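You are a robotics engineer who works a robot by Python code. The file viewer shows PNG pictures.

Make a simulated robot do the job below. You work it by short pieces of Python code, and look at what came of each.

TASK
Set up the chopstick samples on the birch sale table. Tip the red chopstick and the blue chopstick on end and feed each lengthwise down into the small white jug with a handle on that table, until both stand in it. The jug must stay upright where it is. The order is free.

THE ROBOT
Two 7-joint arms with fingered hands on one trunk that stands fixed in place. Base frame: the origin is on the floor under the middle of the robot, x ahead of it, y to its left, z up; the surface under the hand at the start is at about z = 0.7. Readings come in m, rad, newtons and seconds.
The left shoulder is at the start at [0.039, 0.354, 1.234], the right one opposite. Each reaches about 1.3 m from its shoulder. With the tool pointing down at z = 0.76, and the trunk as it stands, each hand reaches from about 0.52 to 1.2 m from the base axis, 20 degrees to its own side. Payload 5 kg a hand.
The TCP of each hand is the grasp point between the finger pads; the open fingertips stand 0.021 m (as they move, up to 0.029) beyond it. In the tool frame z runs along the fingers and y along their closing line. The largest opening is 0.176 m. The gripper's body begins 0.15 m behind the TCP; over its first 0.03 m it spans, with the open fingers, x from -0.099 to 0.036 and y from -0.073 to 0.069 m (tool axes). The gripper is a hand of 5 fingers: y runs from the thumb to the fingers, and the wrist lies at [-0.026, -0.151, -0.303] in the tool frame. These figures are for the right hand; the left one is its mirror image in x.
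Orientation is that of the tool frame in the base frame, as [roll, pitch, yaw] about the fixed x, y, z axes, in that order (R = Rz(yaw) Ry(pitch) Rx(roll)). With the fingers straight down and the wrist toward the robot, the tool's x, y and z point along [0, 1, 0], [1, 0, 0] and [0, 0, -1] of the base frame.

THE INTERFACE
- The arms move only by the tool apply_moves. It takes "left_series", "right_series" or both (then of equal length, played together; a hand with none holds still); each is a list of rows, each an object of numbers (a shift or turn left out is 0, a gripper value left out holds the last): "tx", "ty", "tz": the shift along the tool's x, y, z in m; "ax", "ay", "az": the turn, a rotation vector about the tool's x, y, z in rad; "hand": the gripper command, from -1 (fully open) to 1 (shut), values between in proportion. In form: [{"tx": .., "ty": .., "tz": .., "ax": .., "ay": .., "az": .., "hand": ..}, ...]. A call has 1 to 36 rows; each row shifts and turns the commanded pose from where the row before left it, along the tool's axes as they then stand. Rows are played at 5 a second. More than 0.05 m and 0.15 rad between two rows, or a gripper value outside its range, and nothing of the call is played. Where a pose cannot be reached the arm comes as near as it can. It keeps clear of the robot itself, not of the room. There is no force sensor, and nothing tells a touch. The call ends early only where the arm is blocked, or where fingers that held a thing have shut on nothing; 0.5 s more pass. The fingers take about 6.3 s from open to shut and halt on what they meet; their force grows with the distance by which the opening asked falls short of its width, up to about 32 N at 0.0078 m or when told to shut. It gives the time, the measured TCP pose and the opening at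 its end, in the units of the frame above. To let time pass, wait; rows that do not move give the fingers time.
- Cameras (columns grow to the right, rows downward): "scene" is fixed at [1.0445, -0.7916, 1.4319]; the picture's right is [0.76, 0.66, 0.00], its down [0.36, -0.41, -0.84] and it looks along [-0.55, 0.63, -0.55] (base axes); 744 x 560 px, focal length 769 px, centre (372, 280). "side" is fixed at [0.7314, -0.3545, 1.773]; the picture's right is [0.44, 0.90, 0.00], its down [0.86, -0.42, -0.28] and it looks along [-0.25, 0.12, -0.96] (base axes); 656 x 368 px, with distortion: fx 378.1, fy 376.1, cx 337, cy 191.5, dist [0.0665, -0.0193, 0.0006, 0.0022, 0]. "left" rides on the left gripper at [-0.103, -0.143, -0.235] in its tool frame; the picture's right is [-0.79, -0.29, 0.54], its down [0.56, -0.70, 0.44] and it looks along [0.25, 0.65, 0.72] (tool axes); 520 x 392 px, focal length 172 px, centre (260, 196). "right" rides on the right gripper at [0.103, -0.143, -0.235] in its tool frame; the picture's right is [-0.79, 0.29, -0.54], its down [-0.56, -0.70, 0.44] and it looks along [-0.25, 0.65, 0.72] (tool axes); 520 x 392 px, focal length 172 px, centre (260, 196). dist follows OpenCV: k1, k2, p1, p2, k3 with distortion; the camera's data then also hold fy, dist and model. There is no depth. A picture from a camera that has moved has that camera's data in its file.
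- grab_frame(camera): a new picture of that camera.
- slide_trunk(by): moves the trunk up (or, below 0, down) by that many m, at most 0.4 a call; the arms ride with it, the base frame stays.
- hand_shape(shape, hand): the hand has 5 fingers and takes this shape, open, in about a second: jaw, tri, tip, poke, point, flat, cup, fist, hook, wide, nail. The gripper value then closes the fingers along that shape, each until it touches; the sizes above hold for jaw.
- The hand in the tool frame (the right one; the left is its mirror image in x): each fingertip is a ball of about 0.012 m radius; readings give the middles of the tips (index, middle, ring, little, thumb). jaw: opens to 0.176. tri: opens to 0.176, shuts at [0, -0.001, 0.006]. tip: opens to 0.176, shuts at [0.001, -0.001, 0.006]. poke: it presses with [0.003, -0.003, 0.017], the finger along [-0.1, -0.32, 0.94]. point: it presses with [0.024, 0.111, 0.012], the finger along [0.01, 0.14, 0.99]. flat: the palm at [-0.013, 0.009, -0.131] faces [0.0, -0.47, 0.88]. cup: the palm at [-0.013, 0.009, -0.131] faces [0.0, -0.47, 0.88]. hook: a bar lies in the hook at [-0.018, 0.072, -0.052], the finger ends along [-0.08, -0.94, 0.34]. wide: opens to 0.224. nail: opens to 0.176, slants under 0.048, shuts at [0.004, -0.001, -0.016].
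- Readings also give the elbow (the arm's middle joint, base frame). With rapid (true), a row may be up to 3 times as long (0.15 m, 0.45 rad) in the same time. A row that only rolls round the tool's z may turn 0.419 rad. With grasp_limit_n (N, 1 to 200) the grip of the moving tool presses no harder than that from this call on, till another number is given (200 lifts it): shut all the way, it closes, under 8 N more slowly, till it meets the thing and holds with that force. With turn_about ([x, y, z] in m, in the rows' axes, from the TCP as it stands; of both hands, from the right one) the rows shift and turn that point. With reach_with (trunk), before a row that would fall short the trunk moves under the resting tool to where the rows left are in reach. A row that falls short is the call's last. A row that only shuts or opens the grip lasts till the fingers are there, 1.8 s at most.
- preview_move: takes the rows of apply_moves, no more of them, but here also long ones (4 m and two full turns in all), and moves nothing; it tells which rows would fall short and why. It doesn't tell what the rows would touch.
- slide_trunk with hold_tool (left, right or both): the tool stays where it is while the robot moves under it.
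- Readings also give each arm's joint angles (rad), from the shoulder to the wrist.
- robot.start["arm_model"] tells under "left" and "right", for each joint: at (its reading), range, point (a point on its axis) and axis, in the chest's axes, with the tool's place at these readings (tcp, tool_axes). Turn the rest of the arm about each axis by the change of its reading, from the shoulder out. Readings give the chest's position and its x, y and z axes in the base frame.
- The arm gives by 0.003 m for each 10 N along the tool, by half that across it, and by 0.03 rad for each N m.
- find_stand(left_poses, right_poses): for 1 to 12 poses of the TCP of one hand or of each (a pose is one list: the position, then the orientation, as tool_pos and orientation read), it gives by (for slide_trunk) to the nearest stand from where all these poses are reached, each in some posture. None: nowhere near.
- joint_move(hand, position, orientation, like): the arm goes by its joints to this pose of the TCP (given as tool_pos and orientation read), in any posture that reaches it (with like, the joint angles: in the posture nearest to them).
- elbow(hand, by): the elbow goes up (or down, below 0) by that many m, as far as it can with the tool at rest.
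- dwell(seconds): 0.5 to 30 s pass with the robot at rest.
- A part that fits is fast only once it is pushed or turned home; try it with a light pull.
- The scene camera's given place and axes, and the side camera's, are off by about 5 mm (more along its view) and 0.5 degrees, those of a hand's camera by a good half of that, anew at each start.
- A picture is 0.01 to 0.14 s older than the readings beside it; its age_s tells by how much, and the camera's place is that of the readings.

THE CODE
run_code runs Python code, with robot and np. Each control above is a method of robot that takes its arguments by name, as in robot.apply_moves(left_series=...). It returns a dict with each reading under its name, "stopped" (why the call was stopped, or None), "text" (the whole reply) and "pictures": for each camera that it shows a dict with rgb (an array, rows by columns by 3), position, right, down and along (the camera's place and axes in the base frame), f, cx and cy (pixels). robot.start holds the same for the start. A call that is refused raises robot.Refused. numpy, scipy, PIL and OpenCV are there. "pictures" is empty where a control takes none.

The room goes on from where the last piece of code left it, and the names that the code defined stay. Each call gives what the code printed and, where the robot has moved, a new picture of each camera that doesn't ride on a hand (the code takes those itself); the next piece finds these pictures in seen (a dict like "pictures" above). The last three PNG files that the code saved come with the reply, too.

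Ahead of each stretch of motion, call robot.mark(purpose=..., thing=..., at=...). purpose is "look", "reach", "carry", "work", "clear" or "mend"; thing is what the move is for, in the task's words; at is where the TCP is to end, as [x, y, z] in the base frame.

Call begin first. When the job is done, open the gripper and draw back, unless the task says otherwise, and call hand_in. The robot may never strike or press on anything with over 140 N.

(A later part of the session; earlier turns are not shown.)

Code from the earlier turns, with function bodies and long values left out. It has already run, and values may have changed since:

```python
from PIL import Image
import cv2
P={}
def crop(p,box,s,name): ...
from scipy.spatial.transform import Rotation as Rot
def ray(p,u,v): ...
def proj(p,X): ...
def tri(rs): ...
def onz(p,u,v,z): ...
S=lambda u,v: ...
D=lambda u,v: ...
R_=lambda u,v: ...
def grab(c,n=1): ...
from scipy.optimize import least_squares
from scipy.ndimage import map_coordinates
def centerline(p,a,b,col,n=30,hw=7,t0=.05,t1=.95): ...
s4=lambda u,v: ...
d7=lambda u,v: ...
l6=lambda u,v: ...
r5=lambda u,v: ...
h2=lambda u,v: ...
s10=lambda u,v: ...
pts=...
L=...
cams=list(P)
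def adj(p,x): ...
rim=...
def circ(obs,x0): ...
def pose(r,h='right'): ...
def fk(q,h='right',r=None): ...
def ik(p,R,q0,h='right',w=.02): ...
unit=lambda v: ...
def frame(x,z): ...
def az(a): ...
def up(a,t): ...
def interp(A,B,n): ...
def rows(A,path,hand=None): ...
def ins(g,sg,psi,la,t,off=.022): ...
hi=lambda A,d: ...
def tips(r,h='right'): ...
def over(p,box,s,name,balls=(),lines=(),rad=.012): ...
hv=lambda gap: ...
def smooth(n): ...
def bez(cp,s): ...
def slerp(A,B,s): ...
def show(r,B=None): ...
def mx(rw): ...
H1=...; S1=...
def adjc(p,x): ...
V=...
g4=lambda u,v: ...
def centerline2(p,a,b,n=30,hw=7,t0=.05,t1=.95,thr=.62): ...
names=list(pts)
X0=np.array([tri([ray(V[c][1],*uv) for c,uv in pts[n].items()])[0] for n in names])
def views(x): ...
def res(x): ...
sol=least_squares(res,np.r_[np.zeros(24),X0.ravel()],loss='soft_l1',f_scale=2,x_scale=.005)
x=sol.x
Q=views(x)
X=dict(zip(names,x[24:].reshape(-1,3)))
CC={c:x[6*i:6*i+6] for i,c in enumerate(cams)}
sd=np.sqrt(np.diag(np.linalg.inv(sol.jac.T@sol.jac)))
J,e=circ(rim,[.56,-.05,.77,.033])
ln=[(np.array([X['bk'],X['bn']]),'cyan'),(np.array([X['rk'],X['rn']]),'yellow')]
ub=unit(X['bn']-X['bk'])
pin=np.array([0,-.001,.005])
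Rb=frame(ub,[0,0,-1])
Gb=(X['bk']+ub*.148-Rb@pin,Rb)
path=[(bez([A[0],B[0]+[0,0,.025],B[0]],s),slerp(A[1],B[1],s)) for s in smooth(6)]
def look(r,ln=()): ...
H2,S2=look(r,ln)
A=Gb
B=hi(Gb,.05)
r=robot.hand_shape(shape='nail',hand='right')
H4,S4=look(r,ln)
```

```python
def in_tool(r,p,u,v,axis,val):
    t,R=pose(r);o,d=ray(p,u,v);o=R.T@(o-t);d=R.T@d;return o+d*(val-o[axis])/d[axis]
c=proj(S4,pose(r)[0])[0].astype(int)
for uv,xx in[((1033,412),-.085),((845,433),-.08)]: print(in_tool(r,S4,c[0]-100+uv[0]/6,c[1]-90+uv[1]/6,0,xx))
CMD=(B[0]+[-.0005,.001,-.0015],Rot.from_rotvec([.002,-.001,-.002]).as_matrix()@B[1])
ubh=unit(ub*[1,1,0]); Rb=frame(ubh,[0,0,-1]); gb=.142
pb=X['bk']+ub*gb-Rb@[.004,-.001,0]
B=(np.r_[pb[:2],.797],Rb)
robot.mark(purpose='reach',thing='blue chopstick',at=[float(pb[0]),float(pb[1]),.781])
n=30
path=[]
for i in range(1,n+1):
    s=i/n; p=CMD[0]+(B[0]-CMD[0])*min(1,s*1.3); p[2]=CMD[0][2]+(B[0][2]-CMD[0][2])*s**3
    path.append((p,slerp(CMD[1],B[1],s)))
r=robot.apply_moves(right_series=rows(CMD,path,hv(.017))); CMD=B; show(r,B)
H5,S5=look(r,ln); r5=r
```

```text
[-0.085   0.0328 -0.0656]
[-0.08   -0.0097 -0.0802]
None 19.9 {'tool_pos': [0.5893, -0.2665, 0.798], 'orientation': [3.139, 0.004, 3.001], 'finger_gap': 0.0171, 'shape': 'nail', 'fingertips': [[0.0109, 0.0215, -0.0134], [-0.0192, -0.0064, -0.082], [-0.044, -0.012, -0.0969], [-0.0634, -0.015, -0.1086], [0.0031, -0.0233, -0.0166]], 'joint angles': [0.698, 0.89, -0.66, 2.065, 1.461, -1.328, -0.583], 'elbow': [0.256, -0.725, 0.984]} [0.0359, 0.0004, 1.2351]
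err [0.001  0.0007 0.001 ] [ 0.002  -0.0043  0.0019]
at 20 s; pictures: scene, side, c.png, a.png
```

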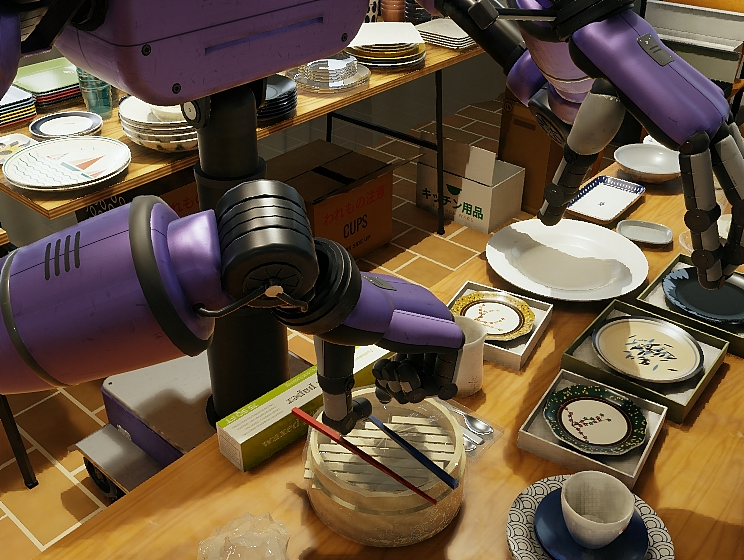

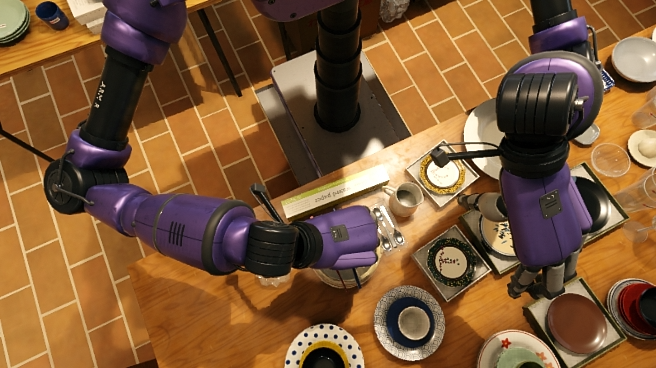

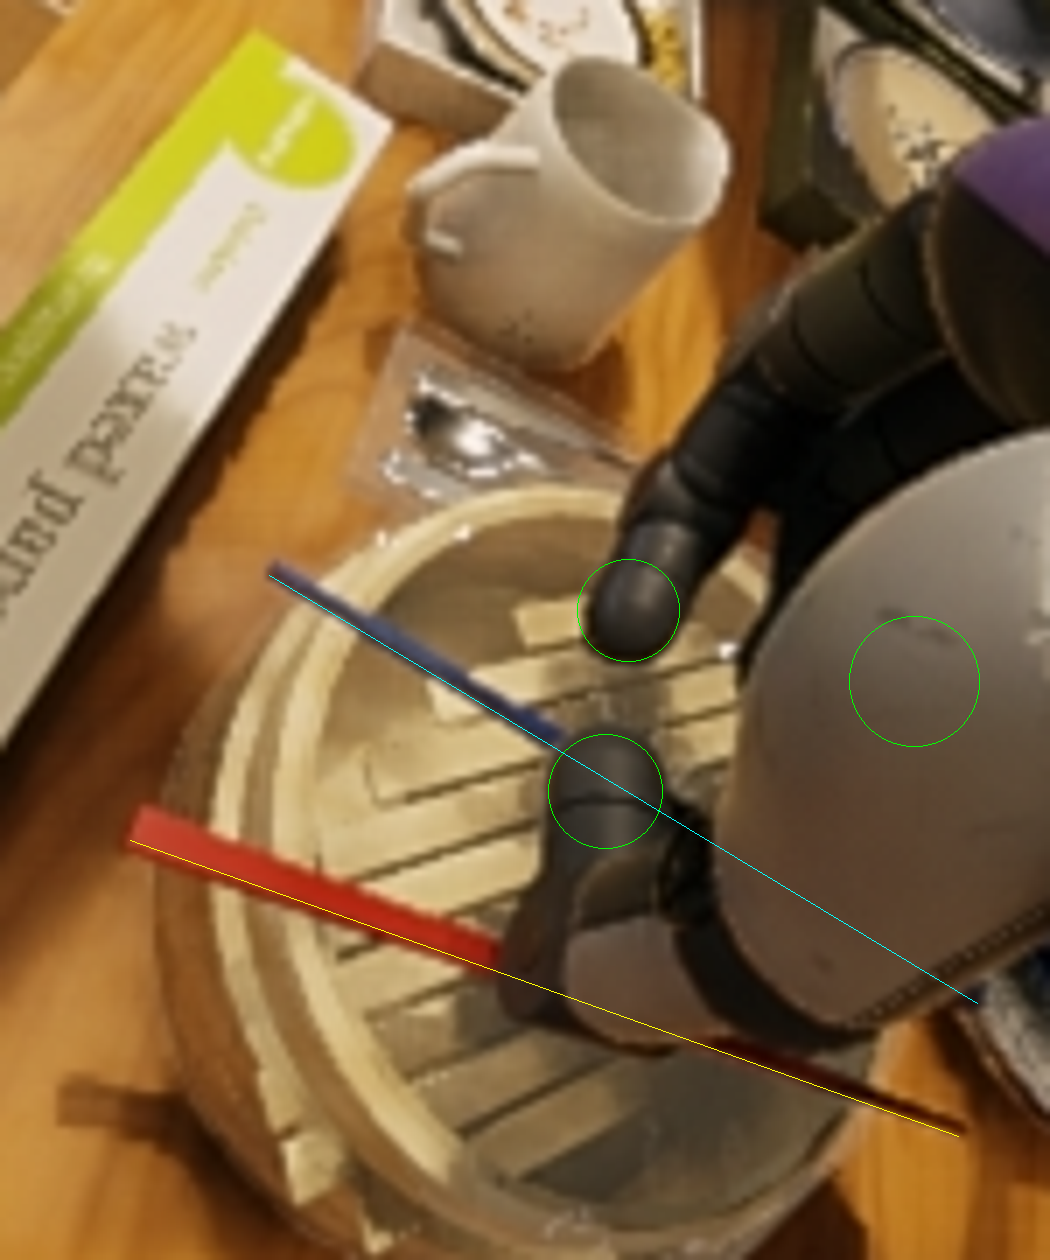

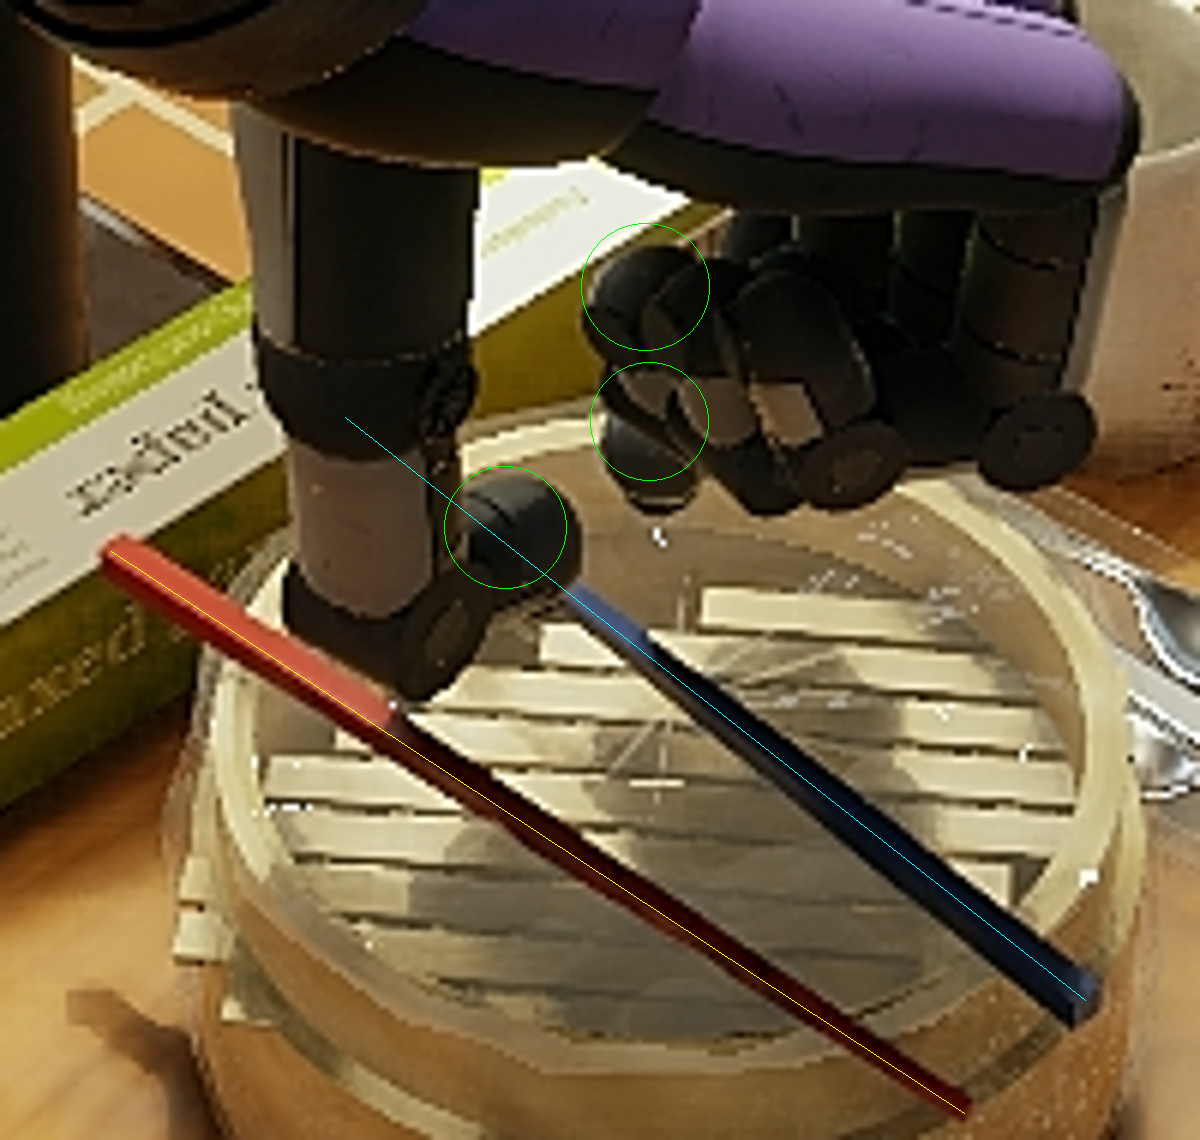

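```python
def unadj(p,x):
    q=dict(p); C2=np.stack([p['right'],p['down'],p['along']],1); C=C2@Rot.from_rotvec(x[3:6]).as_matrix().T
    q['right'],q['down'],q['along']=C.T; q['position']=p['position']-C@x[:3]; return q
g7=lambda u,v:(170+u/7,130+v/7)
V['h2']=('right',unadj(H2,CC['right']));V['h4']=('right',unadj(H4,CC['right']));V['h5']=('right',unadj(H5,CC['right']))
S5raw=unadj(S5,CC['scene']); c5=proj(S5,pose(r5)[0])[0].astype(int)
pts['wp3'].pop('right',None)
pts['rk'].update(h1=g7(128,886),h2=g7(175,860),h4=g7(136,889),h5=g7(132,826))
pts['rn'].update(h1=g7(874,1139),h2=g7(976,1138),h4=g7(890,1146),h5=g7(968,1129))
pts['bn'].update(h1=g7(252,646),h2=g7(303,597),h4=g7(258,644),h5=g7(270,567))
pts['wp1'].update(h1=g7(240,121),h2=g7(277,49),h4=g7(242,117),h5=g7(256,31))
pts['wp2'].update(h1=g7(372,211),h2=g7(414,146),h4=g7(374,208),h5=g7(393,125))
for v,eb,er in[('h2',g7(590,765),g7(470,955)),('h4',g7(570,825),g7(470,1000)),('h5',g7(555,735),g7(495,957))]:
    L[('blue',v)]=centerline(V[v][1],pts['bn'][v],eb,'blue',hw=5,n=12)
    L[('red',v)]=centerline2(V[v][1],pts['rk'][v],er,hw=6,t0=.2,n=10,thr=.55)
L={k:v for k,v in L.items() if len(v)}
names=[n for n in pts if n!='sp']; hv_=[v for v in V if V[v][0]=='right']
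X0=np.array([X[n] for n in names]); nb=24+6*len(hv_)
def views(x):
    Q={v:adjc(p,x[6*cams.index(c):][:6]) for v,(c,p) in V.items()}
    for i,v in enumerate(hv_): Q[v]=adjc(Q[v],x[24+6*i:][:6])
    return Q
def res(x):
    Q=views(x); X=dict(zip(names,x[nb:].reshape(-1,3))); r=[]
    for i,c in enumerate(cams):
        k=1 if i<2 else .55
        r+=list(x[6*i:6*i+3]/(np.array([.003,.003,.005])*k))+list(x[6*i+3:6*i+6]/(.006*k))
    r+=list((x[24:nb].reshape(-1,6)/[.001,.001,.001,.002,.002,.002]).ravel())
    for n in names:
        for c,uv in pts[n].items(): r+=list((proj(Q[c],X[n])[0]-uv)/(.4 if len(n)==2 and n[0] in 'rb' else .7))
    for (col,c),l in L.items():
        a,b=proj(Q[c],[X[col[0]+'k'],X[col[0]+'n']]); d=(b-a)/np.linalg.norm(b-a)
        r+=list(((l[:,:2]-a)@[-d[1],d[0]])/(.25*np.sqrt(len(l))))
    r+=[(X['rk'][2]-X['bk'][2])/.0007,(X['rn'][2]-X['bn'][2])/.0007]
    return np.array(r)
sol=least_squares(res,np.r_[np.zeros(nb),X0.ravel()],loss='soft_l1',f_scale=2,x_scale=.005)
x=sol.x; Q=views(x); X=dict(zip(names,x[nb:].reshape(-1,3))); CC={c:x[6*i:6*i+6] for i,c in enumerate(cams)}
sd=np.sqrt(np.diag(np.linalg.inv(sol.jac.T@sol.jac))); print(CC,x[24:nb].reshape(-1,6))
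for i,n in enumerate(names[:8]): print(n,X[n],sd[nb+3*i:][:3],{c:(proj(Q[c],X[n])[0]-uv).round(1).tolist() for c,uv in pts[n].items()})
print(np.linalg.norm(X['rk']-X['rn']),np.linalg.norm(X['bk']-X['bn']))
J,e=circ(rim,[.56,-.05,.77,.033]);print('jug rim',J,e)
ln=[(np.array([X['bk'],X['bn']]),'cyan'),(np.array([X['rk'],X['rn']]),'yellow')]
S5=adjc(S5raw,CC['scene']);H5=Q['h5']
t,R=pose(r5)
for n in['bk','bn','rk','rn']: print(n,R.T@(X[n]-t))
def bright(p,g=.5):
    q=dict(p);q['rgb']=(255*(p['rgb']/255)**g).astype(np.uint8);return q
over(bright(S5),(305,360,415,450),10,'a.png',[(tips(r5)[[0,4]],'lime')])
over(bright(H5),(225,185,305,295),10,'c.png',[(tips(r5)[[0,4]],'lime')])
L5=adjc(grab('left',2),CC['left']); over(bright(L5,.7),(400,200,520,380),6,'b.png',[(tips(r5)[[0,4]],'lime')])
```

```text
{'scene': array([-0.0016, -0.0022, -0.0002,  0.0077, -0.0029, -0.0003]), 'side': array([-0.0005, -0.0009, -0.0008,  0.0008, -0.0022, -0.0055]), 'left': array([ 0.0001,  0.0008, -0.0029, -0.0023,  0.0008,  0.0004]), 'right': array([ 0.0002,  0.    ,  0.0058, -0.0013,  0.0019,  0.004 ])} [[ 0.0001 -0.0004  0.0002 -0.0002  0.0009  0.    ]
 [ 0.0007 -0.0005  0.0007  0.0006  0.0008  0.0003]
 [-0.0007 -0.0001 -0.0004  0.0002 -0.001  -0.0001]
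 [-0.0002 -0.     -0.0004 -0.0003  0.0001  0.0006]
 [ 0.0002  0.0011  0.0005 -0.0007 -0.0001  0.0004]]
rk [ 0.5015 -0.3208  0.783 ] [0.0012 0.0012 0.0028] {'scene': [-0.2, -0.1], 'side': [0.2, -0.1], 'h1': [0.2, 0.0], 'h2': [-0.1, 0.2], 'h4': [-0.3, 0.3], 'h5': [0.1, 0.4]}
rn [ 0.7214 -0.3204  0.78  ] [0.0015 0.0013 0.0028] {'scene': [-0.3, 0.7], 'side': [-0.1, -0.3], 'left': [-0.1, -0.1], 'right': [0.3, -0.4], 'h1': [-0.2, 0.1], 'h2': [0.0, 0.0], 'h4': [-0.1, 0.2], 'h5': [-0.4, 0.0]}
bn [ 0.5068 -0.2568  0.7802] [0.0012 0.0014 0.0028] {'scene': [-0.0, -0.1], 'side': [0.0, 0.1], 'h1': [0.1, -0.4], 'h2': [-0.0, -0.1], 'h4': [0.1, -0.1], 'h5': [0.2, -0.1]}
bk [ 0.7242 -0.288   0.7839] [0.0015 0.0014 0.0028] {'scene': [0.5, -0.2], 'side': [0.3, 0.1], 'left': [0.1, 0.3], 'right': [-0.4, -0.3]}
c1 [ 0.7039 -0.1144  0.7255] [0.0018 0.0022 0.0037] {'scene': [0.2, -0.0], 'side': [0.3, -0.7], 'left': [0.3, -0.9], 'right': [-0.2, 0.6]}
c2 [ 0.8526 -0.0915  0.7223] [0.0023 0.0025 0.0038] {'scene': [-0.7, -0.2], 'side': [0.8, 1.5], 'left': [-1.1, -0.2], 'right': [-0.1, 0.9]}
bag [ 0.6788 -0.1071  0.7084] [0.0019 0.0025 0.004 ] {'scene': [0.2, -0.0], 'left': [0.3, 0.1]}
bag2 [ 0.5288 -0.1051  0.7053] [0.0017 0.0023 0.004 ] {'scene': [0.1, 0.3], 'left': [0.2, 0.2], 'h1': [0.5, -0.3]}
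0.21995966898345462 0.21971714692268116
jug rim [ 0.5626 -0.0588  0.7886  0.0344] 0.0021465254234835085
bk [-0.1365 -0.0024  0.0147]
bn [ 0.0832 -0.002   0.0174]
rk [ 0.0794 -0.0661  0.0145]
rn [-0.1383 -0.0349  0.0185]
at 20 s; pictures: a.png, c.png, b.png
```

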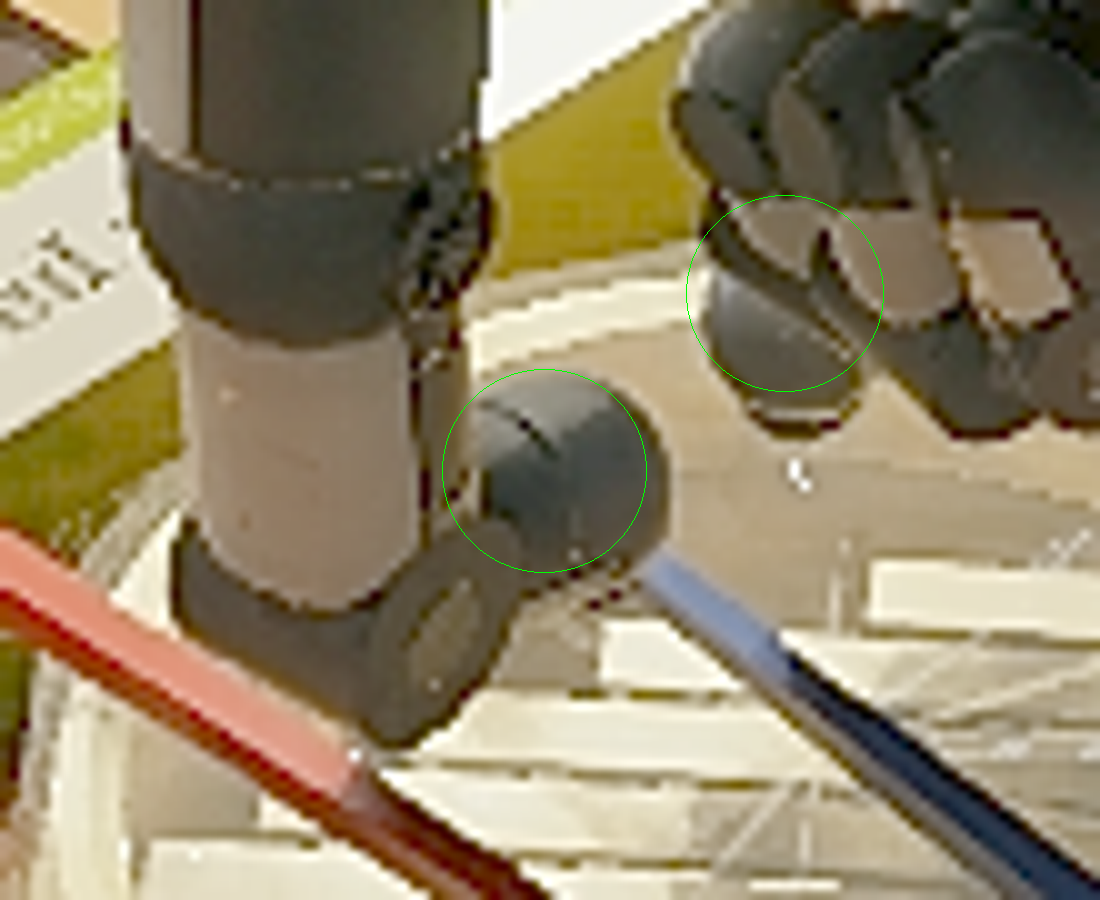

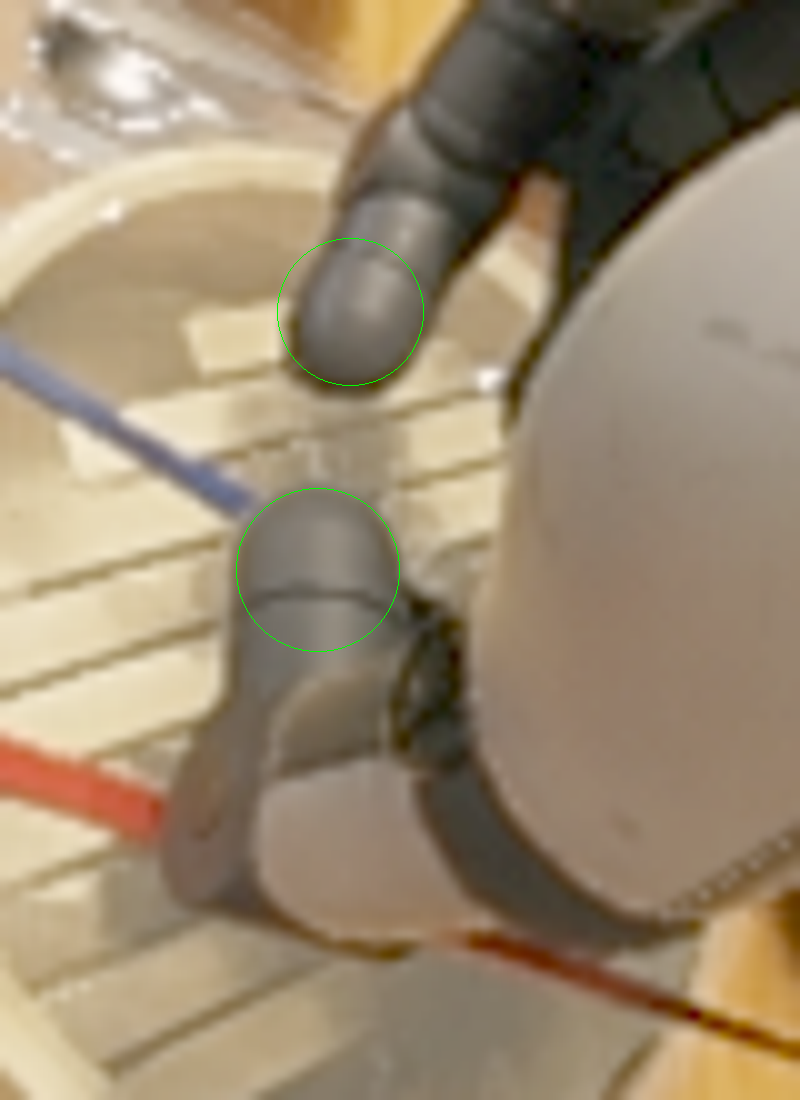

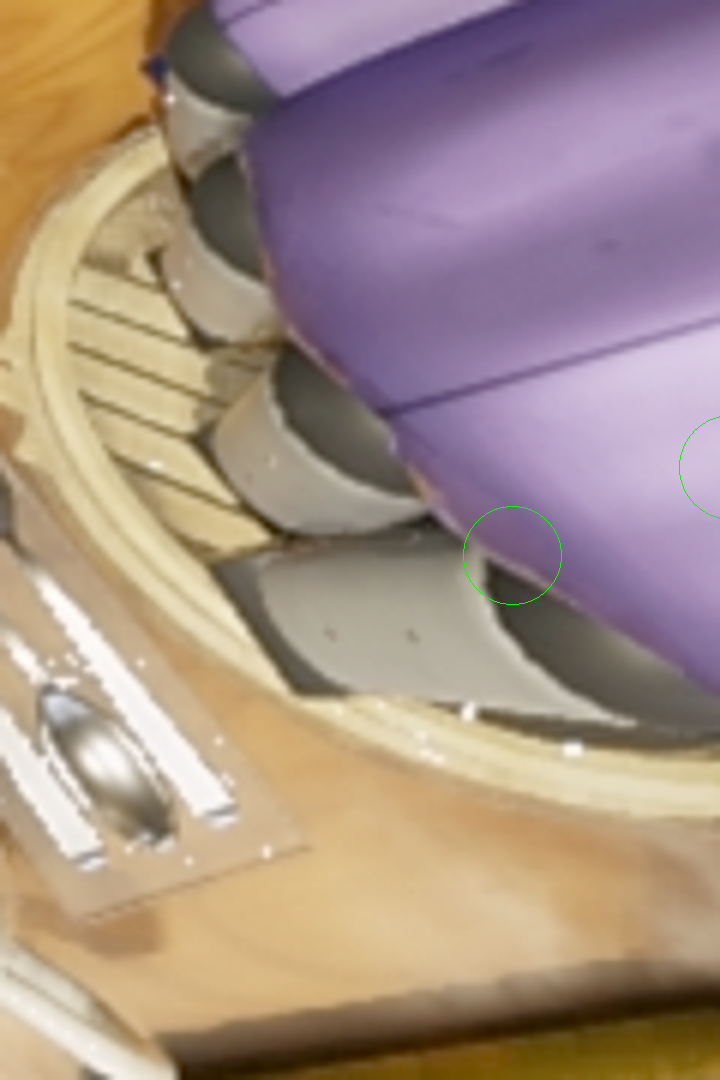

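```python
sS=lambda u,v:ray(S5,305+u/10,360+v/10); sH=lambda u,v:ray(H5,225+u/10,185+v/10)
for nm,a,b in[('knuckle',(342,572),(305,828)),('thumb',(565,472),(318,570)),('index',(795,325),(352,325))]:
    Y,e=tri([sS(*a),sH(*b)]);print(nm,R.T@(Y-t),e)
print('index nail',in_tool(r5,S5,305+80,360+43,0,.009),in_tool(r5,S5,305+80,360+43,0,.007))
print('thumb nail',in_tool(r5,S5,305+63,360+59,0,-.002),in_tool(r5,S5,305+63,360+59,0,.0))
print('disc',in_tool(r5,S5,305+44.5,360+63.5,0,-.02),in_tool(r5,S5,305+44.5,360+63.5,0,-.024))
for xx in [-.03,-.01,.01,.03]:
    a=R.T@(X['rk']-t);b=R.T@(X['rn']-t);print(a+(b-a)*(xx-a[0])/(b[0]-a[0]))
```

```text
knuckle [-0.0029 -0.0597 -0.0261] [0.0013, 0.0013]
thumb [ 0.0022 -0.0217 -0.0153] [0.0008, 0.0008]
index [ 0.0086  0.0214 -0.0102] [0.0003, 0.0003]
index nail [0.009  0.0224 0.008 ] [0.007  0.0206 0.0056]
thumb nail [-0.002  -0.0146  0.0041] [ 0.     -0.0129  0.0065]
disc [-0.02   -0.0572 -0.0279] [-0.024  -0.0603 -0.0327]
[-0.03   -0.0504  0.0165]
[-0.01   -0.0533  0.0162]
[ 0.01   -0.0562  0.0158]
[ 0.03   -0.059   0.0154]
at 20 s; pictures: none, as the robot has not moved
```

```python
def line(B,n,hand=None,**kw):
    global CMD,r
    path=[(CMD[0]+(B[0]-CMD[0])*s,slerp(CMD[1],B[1],s)) for s in smooth(n)]
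    r=robot.apply_moves(right_series=rows(CMD,path,hand),**kw); CMD=B; show(r,B)
B=(CMD[0]+CMD[1]@[0,-.0007,.0155],CMD[1])
line(B,4)
H6,S6=look(r,ln); r6=r
def shift(a,b,box,m=25):
    A=cv2.cvtColor(a['rgb'],cv2.COLOR_RGB2GRAY)[box[1]:box[3],box[0]:box[2]]; Bb=cv2.cvtColor(b['rgb'],cv2.COLOR_RGB2GRAY)[box[1]-m:box[3]+m,box[0]-m:box[2]+m]
    s=cv2.matchTemplate(cv2.resize(Bb,None,fx=6,fy=6,interpolation=cv2.INTER_CUBIC),cv2.resize(A,None,fx=6,fy=6,interpolation=cv2.INTER_CUBIC),cv2.TM_CCOEFF_NORMED)
    return np.array(cv2.minMaxLoc(s)[3])/6-m,s.max()
k=t+R@[-.07,0,-.09]
print(shift(S5,S6,(385,335,450,390)),proj(S5,k+R@[0,-.0007,.0155])-proj(S5,k))
```

```text
None 21.1 {'tool_pos': [0.5884, -0.2685, 0.7819], 'orientation': [3.139, 0.004, 3.001], 'finger_gap': 0.0171, 'shape': 'nail', 'fingertips': [[0.0102, 0.0209, -0.0139], [-0.0212, -0.0066, -0.0827], [-0.044, -0.012, -0.0969], [-0.0641, -0.014, -0.1075], [0.0031, -0.0233, -0.0166]], 'joint angles': [0.675, 0.89, -0.667, 2.054, 1.449, -1.309, -0.604], 'elbow': [0.2521, -0.7281, 0.9781]} [0.036, 0.0003, 1.2351]
err [ 0.0002 -0.0006  0.0004] [ 0.002  -0.0043  0.0019]
(array([-0.5   , 12.6667]), np.float32(0.737196)) [[-0.8407 11.1589]]
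at 21 s; pictures: scene, side, c.png, a.png
```

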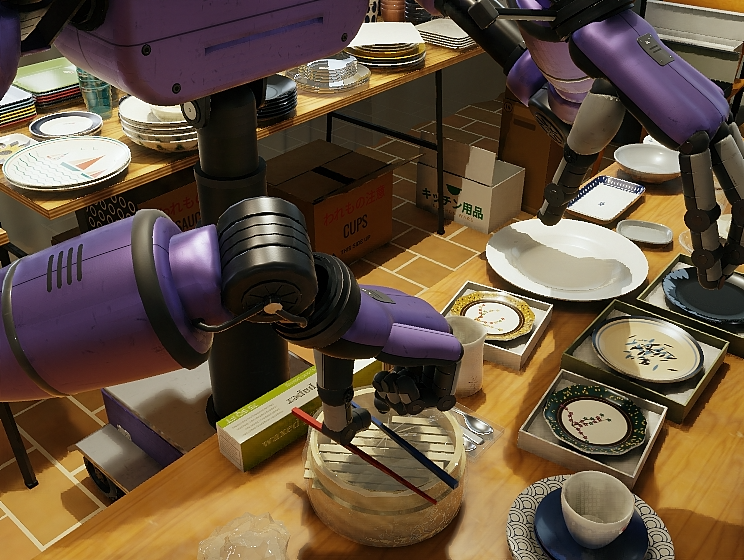

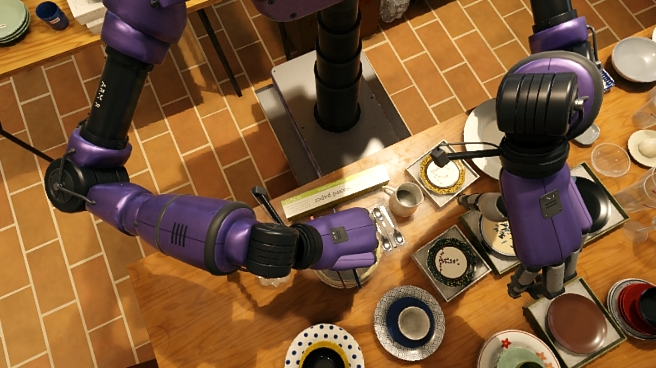

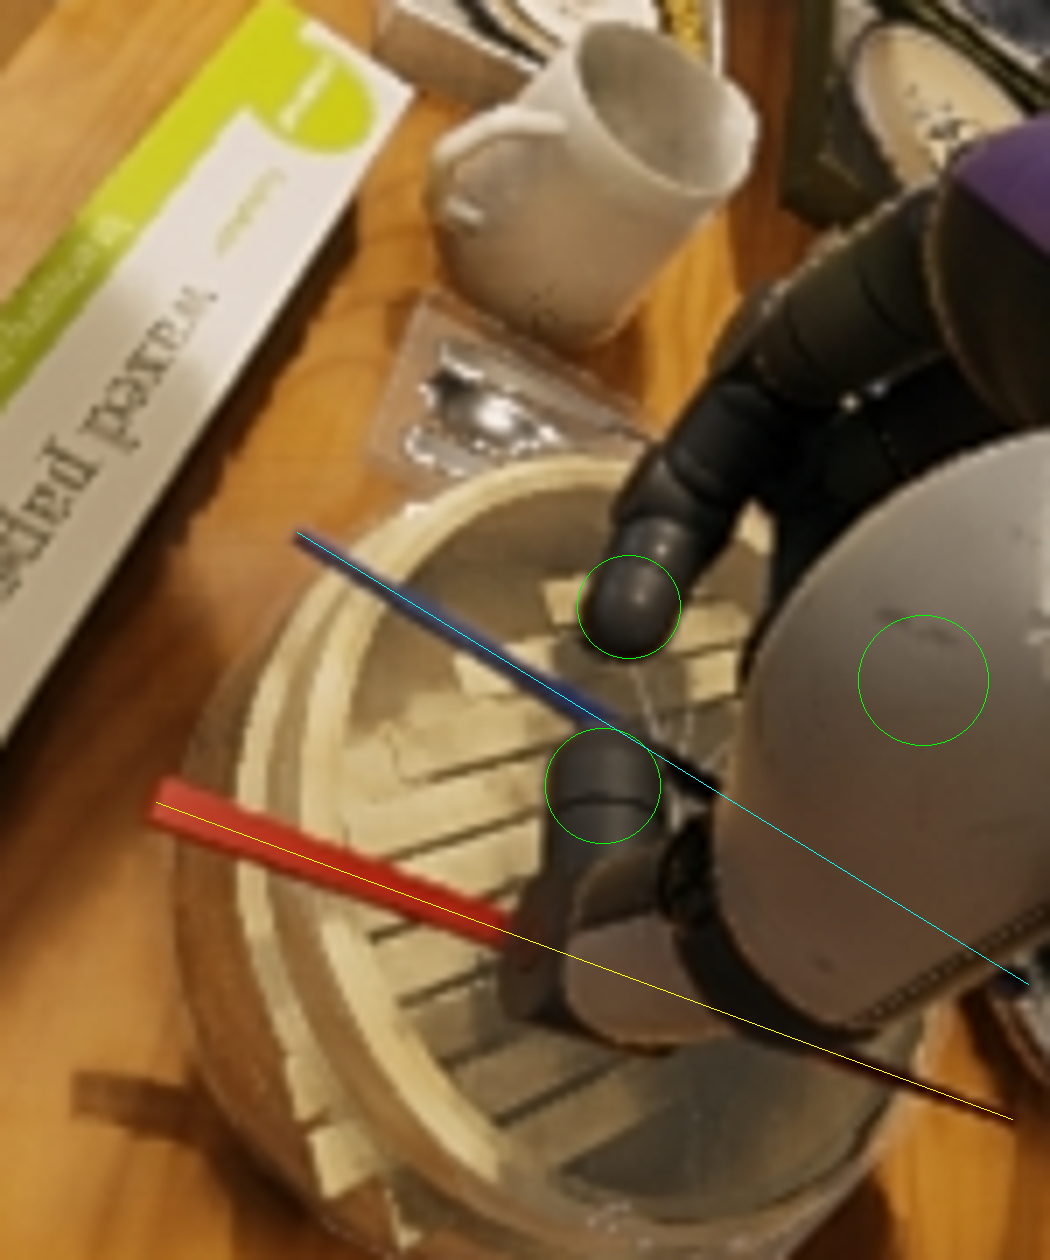

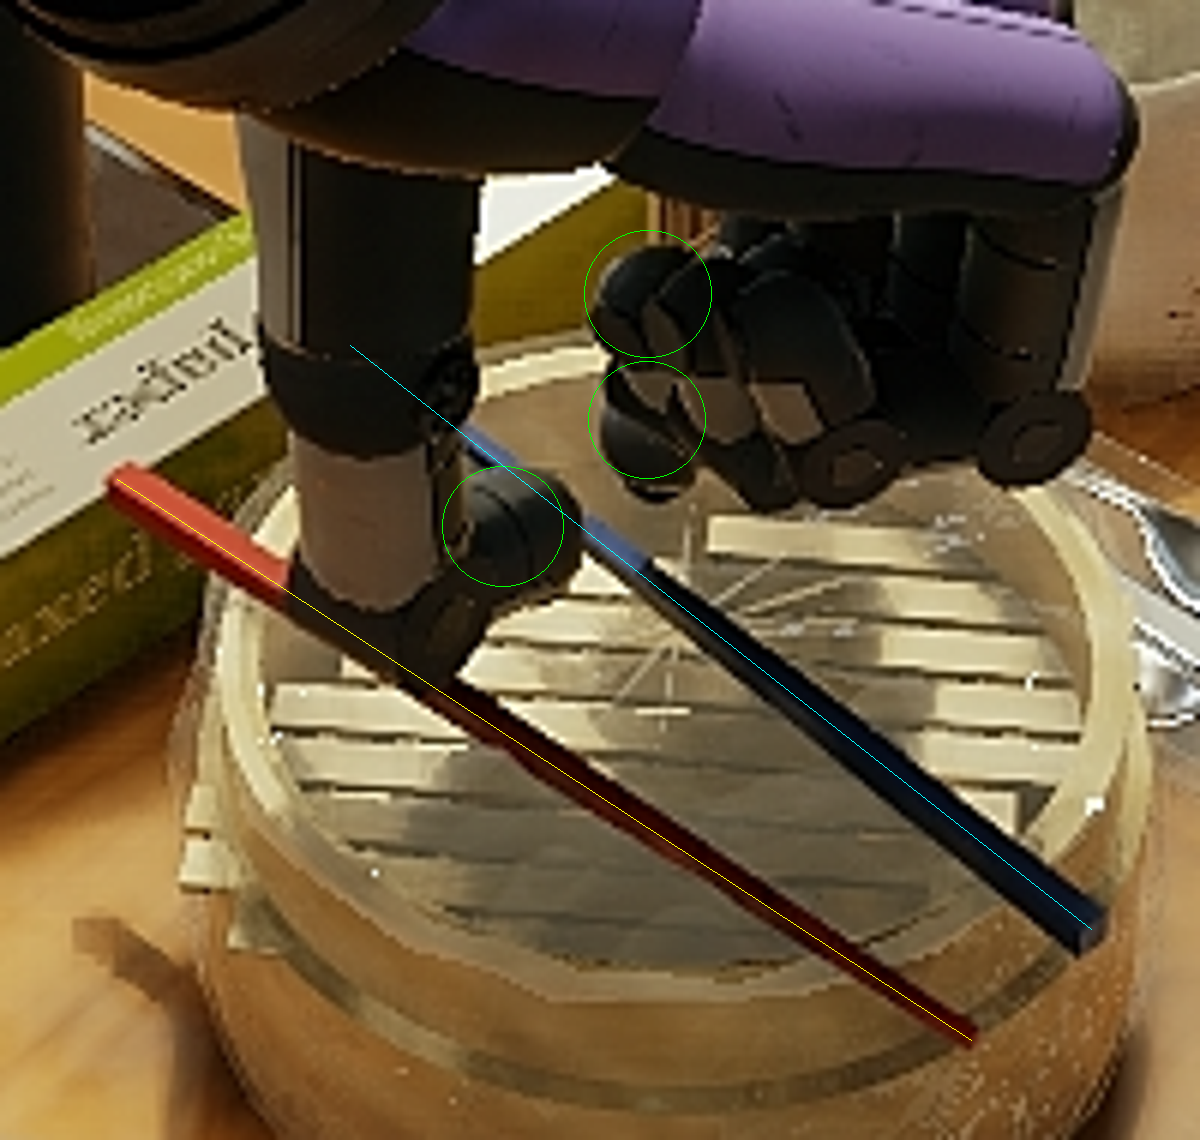

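```python
def side_by(ps,boxes,s,name,g=.6):
    ims=[Image.fromarray(bright(p,g)['rgb']).crop(b) for p,b in zip(ps,boxes)]
    ims=[i.resize((i.width*s,i.height*s),Image.BICUBIC) for i in ims]
    o=Image.new('RGB',(sum(i.width for i in ims),max(i.height for i in ims)));x0=0
    for i in ims: o.paste(i,(x0,0));x0+=i.width
    o.save(name)
side_by([S5,S6],[(345,382,400,432),(345,395,400,445)],14,'a.png')
side_by([H5,H6],[(240,200,285,255)]*2,14,'c.png')
```

```text
at 21 s; pictures: a.png, c.png
```

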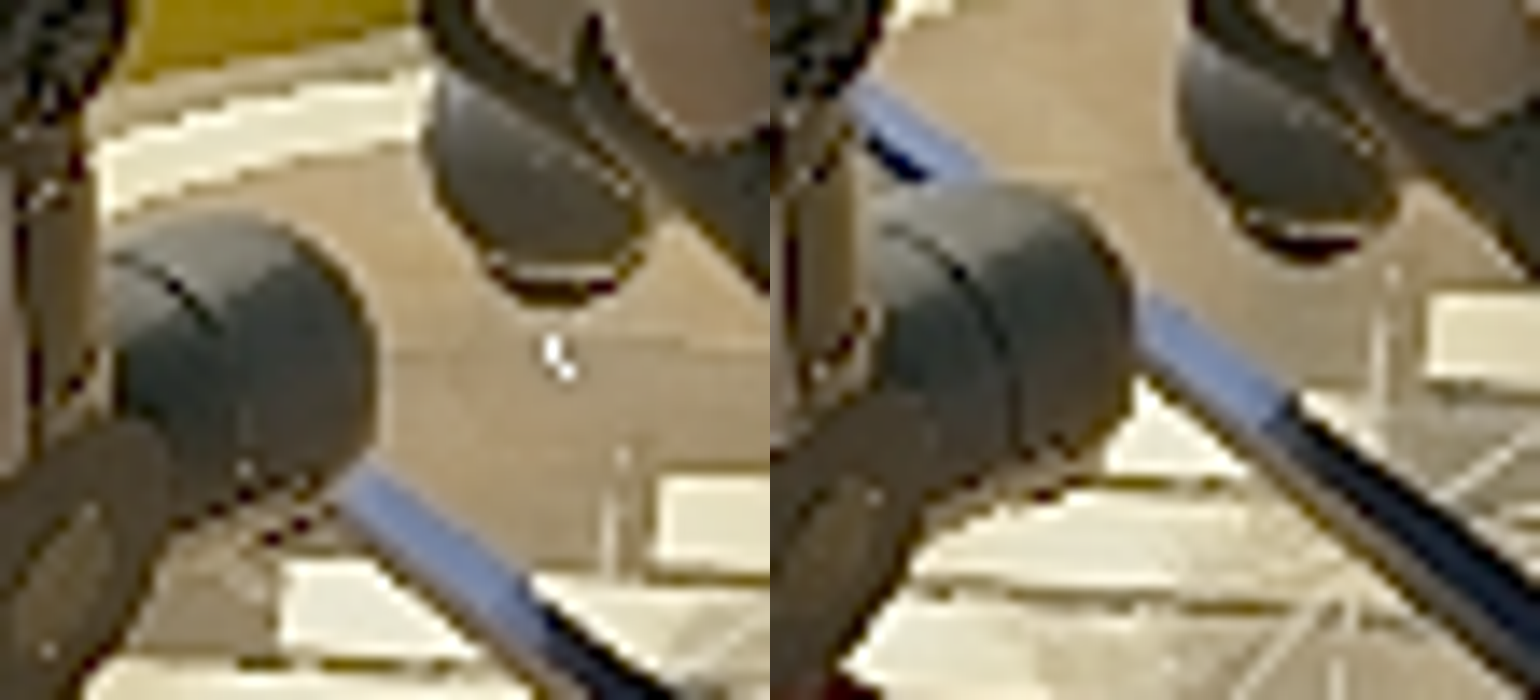

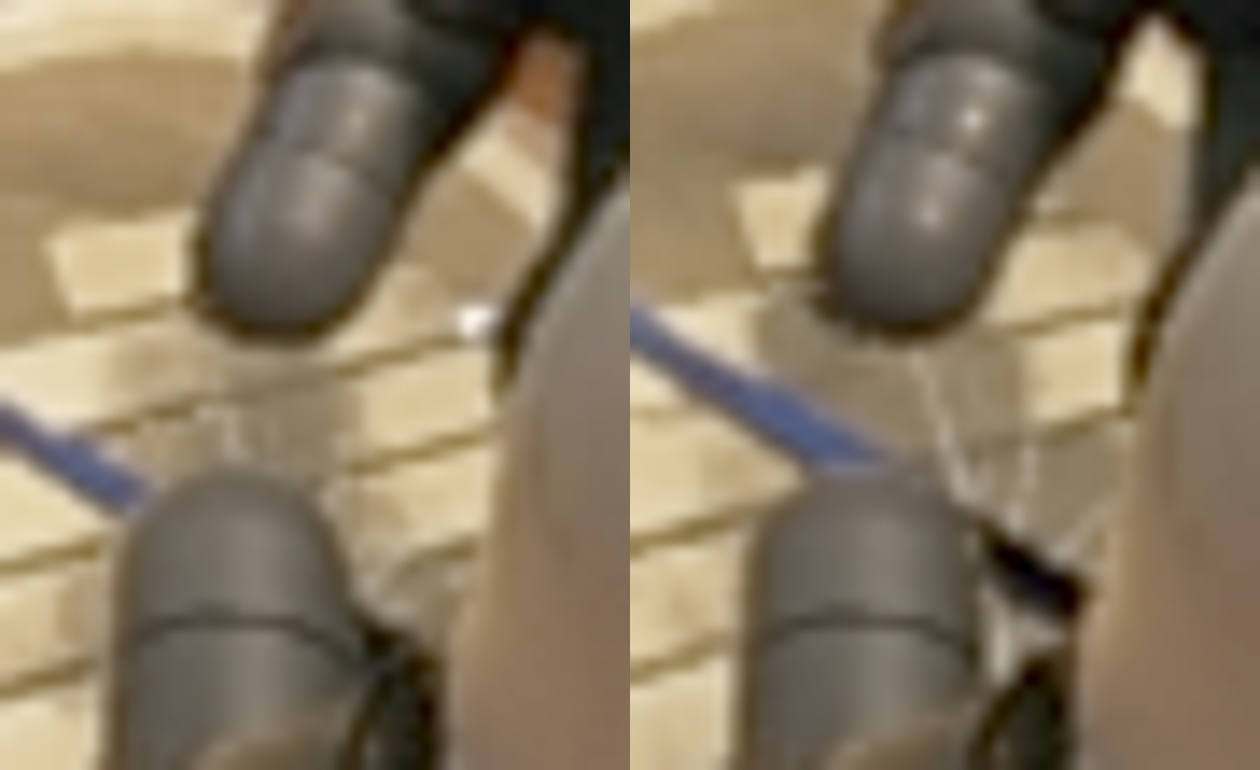

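```python
line(hi(CMD,-.0025),1)
H7,S7=look(r,ln); r7=r
print(shift(S6,S7,(385,350,450,400)),proj(S5,k+R@[0,0,.0025])-proj(S5,k))
side_by([S6,S7],[(345,395,400,445)]*2,14,'a.png')
side_by([H6,H7],[(240,200,285,255)]*2,14,'c.png')
```

```text
None 21.6 {'tool_pos': [0.5879, -0.2665, 0.7795], 'orientation': [3.139, 0.006, 3.001], 'finger_gap': 0.0173, 'shape': 'nail', 'fingertips': [[0.0102, 0.0209, -0.0139], [-0.0212, -0.0066, -0.0827], [-0.044, -0.012, -0.0969], [-0.0641, -0.014, -0.1075], [0.0031, -0.0233, -0.0166]], 'joint angles': [0.674, 0.89, -0.667, 2.056, 1.445, -1.306, -0.604], 'elbow': [0.2514, -0.7277, 0.9782]} [0.0359, 0.0003, 1.2351]
err [-0.0003  0.0014  0.0005] [ 0.0017 -0.0063  0.0019]
(array([-0.5   ,  0.6667]), np.float32(0.9019034)) [[-0.0615  1.7695]]
at 22 s; pictures: scene, side, a.png, c.png
```

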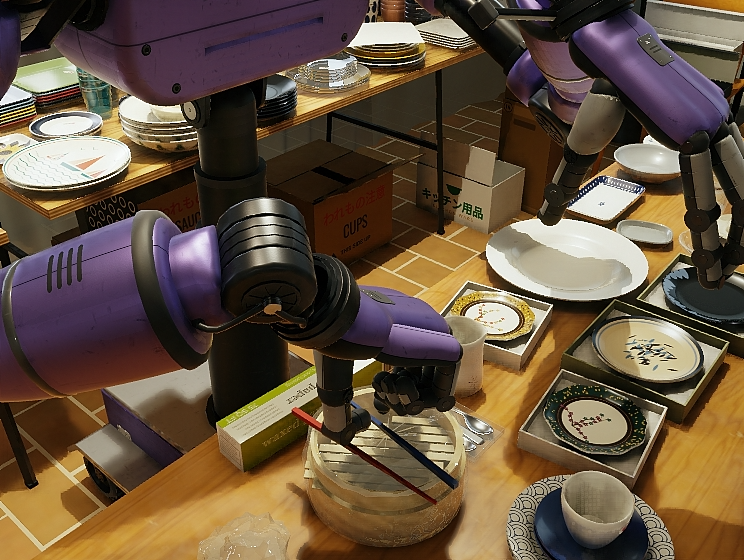

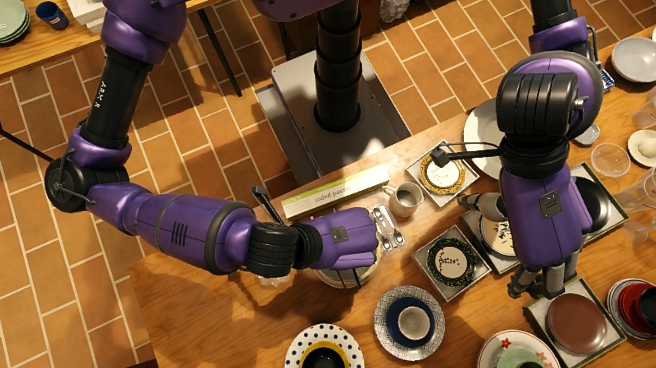

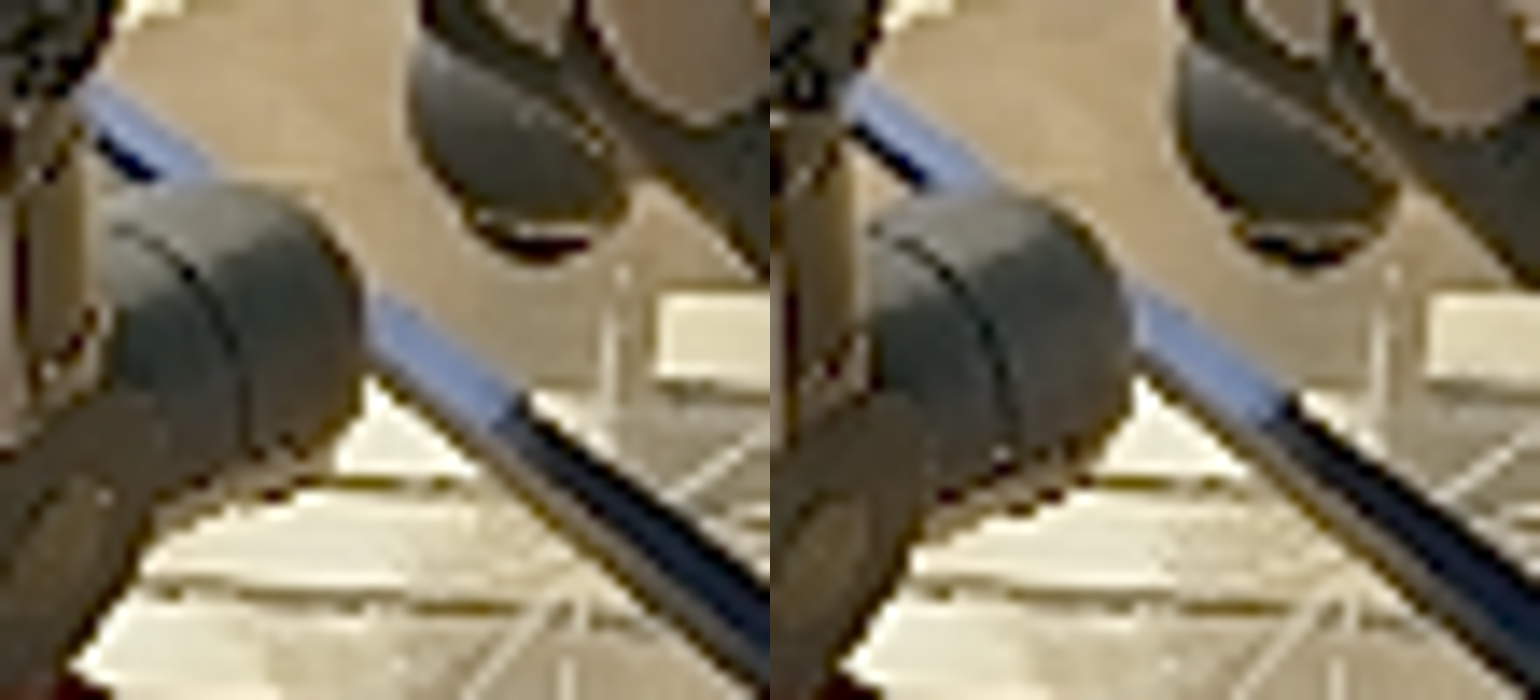

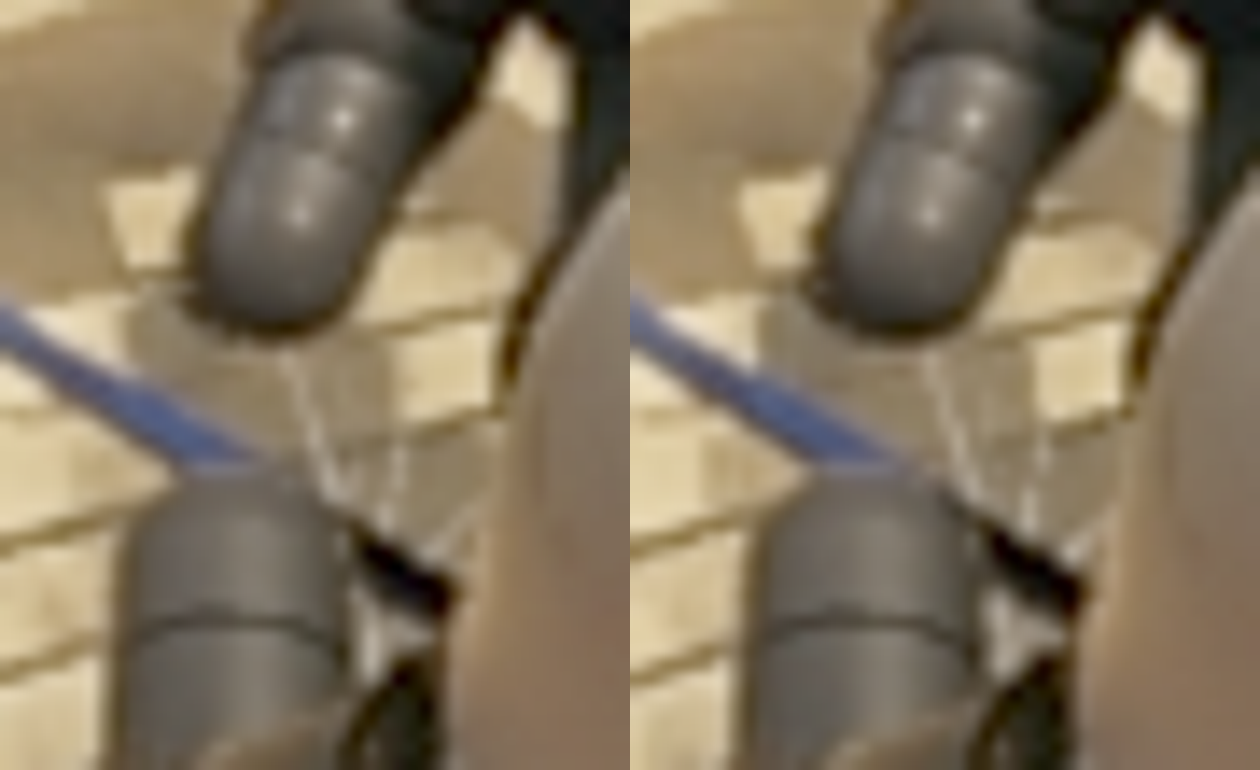

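```python
r=robot.apply_moves(right_series=[{'hand':1.0}],grasp_limit_n=5); show(r,CMD)
H8,S8=look(r,ln); r8=r
side_by([S7,S8],[(345,395,400,445)]*2,14,'b.png')
```

```text
None 22.9 {'tool_pos': [0.5881, -0.2669, 0.7794], 'orientation': [3.139, 0.006, 3.001], 'finger_gap': 0.0001, 'shape': 'nail', 'fingertips': [[0.0091, 0.0086, -0.0151], [-0.0166, -0.0067, -0.0868], [-0.0437, -0.0125, -0.1004], [-0.0632, -0.013, -0.1126], [0.0029, -0.0129, -0.0174]], 'joint angles': [0.674, 0.89, -0.667, 2.054, 1.447, -1.306, -0.604], 'elbow': [0.2514, -0.7277, 0.9782]} [0.036, 0.0003, 1.2351]
err [-0.0001  0.001   0.0004] [ 0.0017 -0.0063  0.0019]
at 23 s; pictures: scene, side, c.png, a.png, b.png
```

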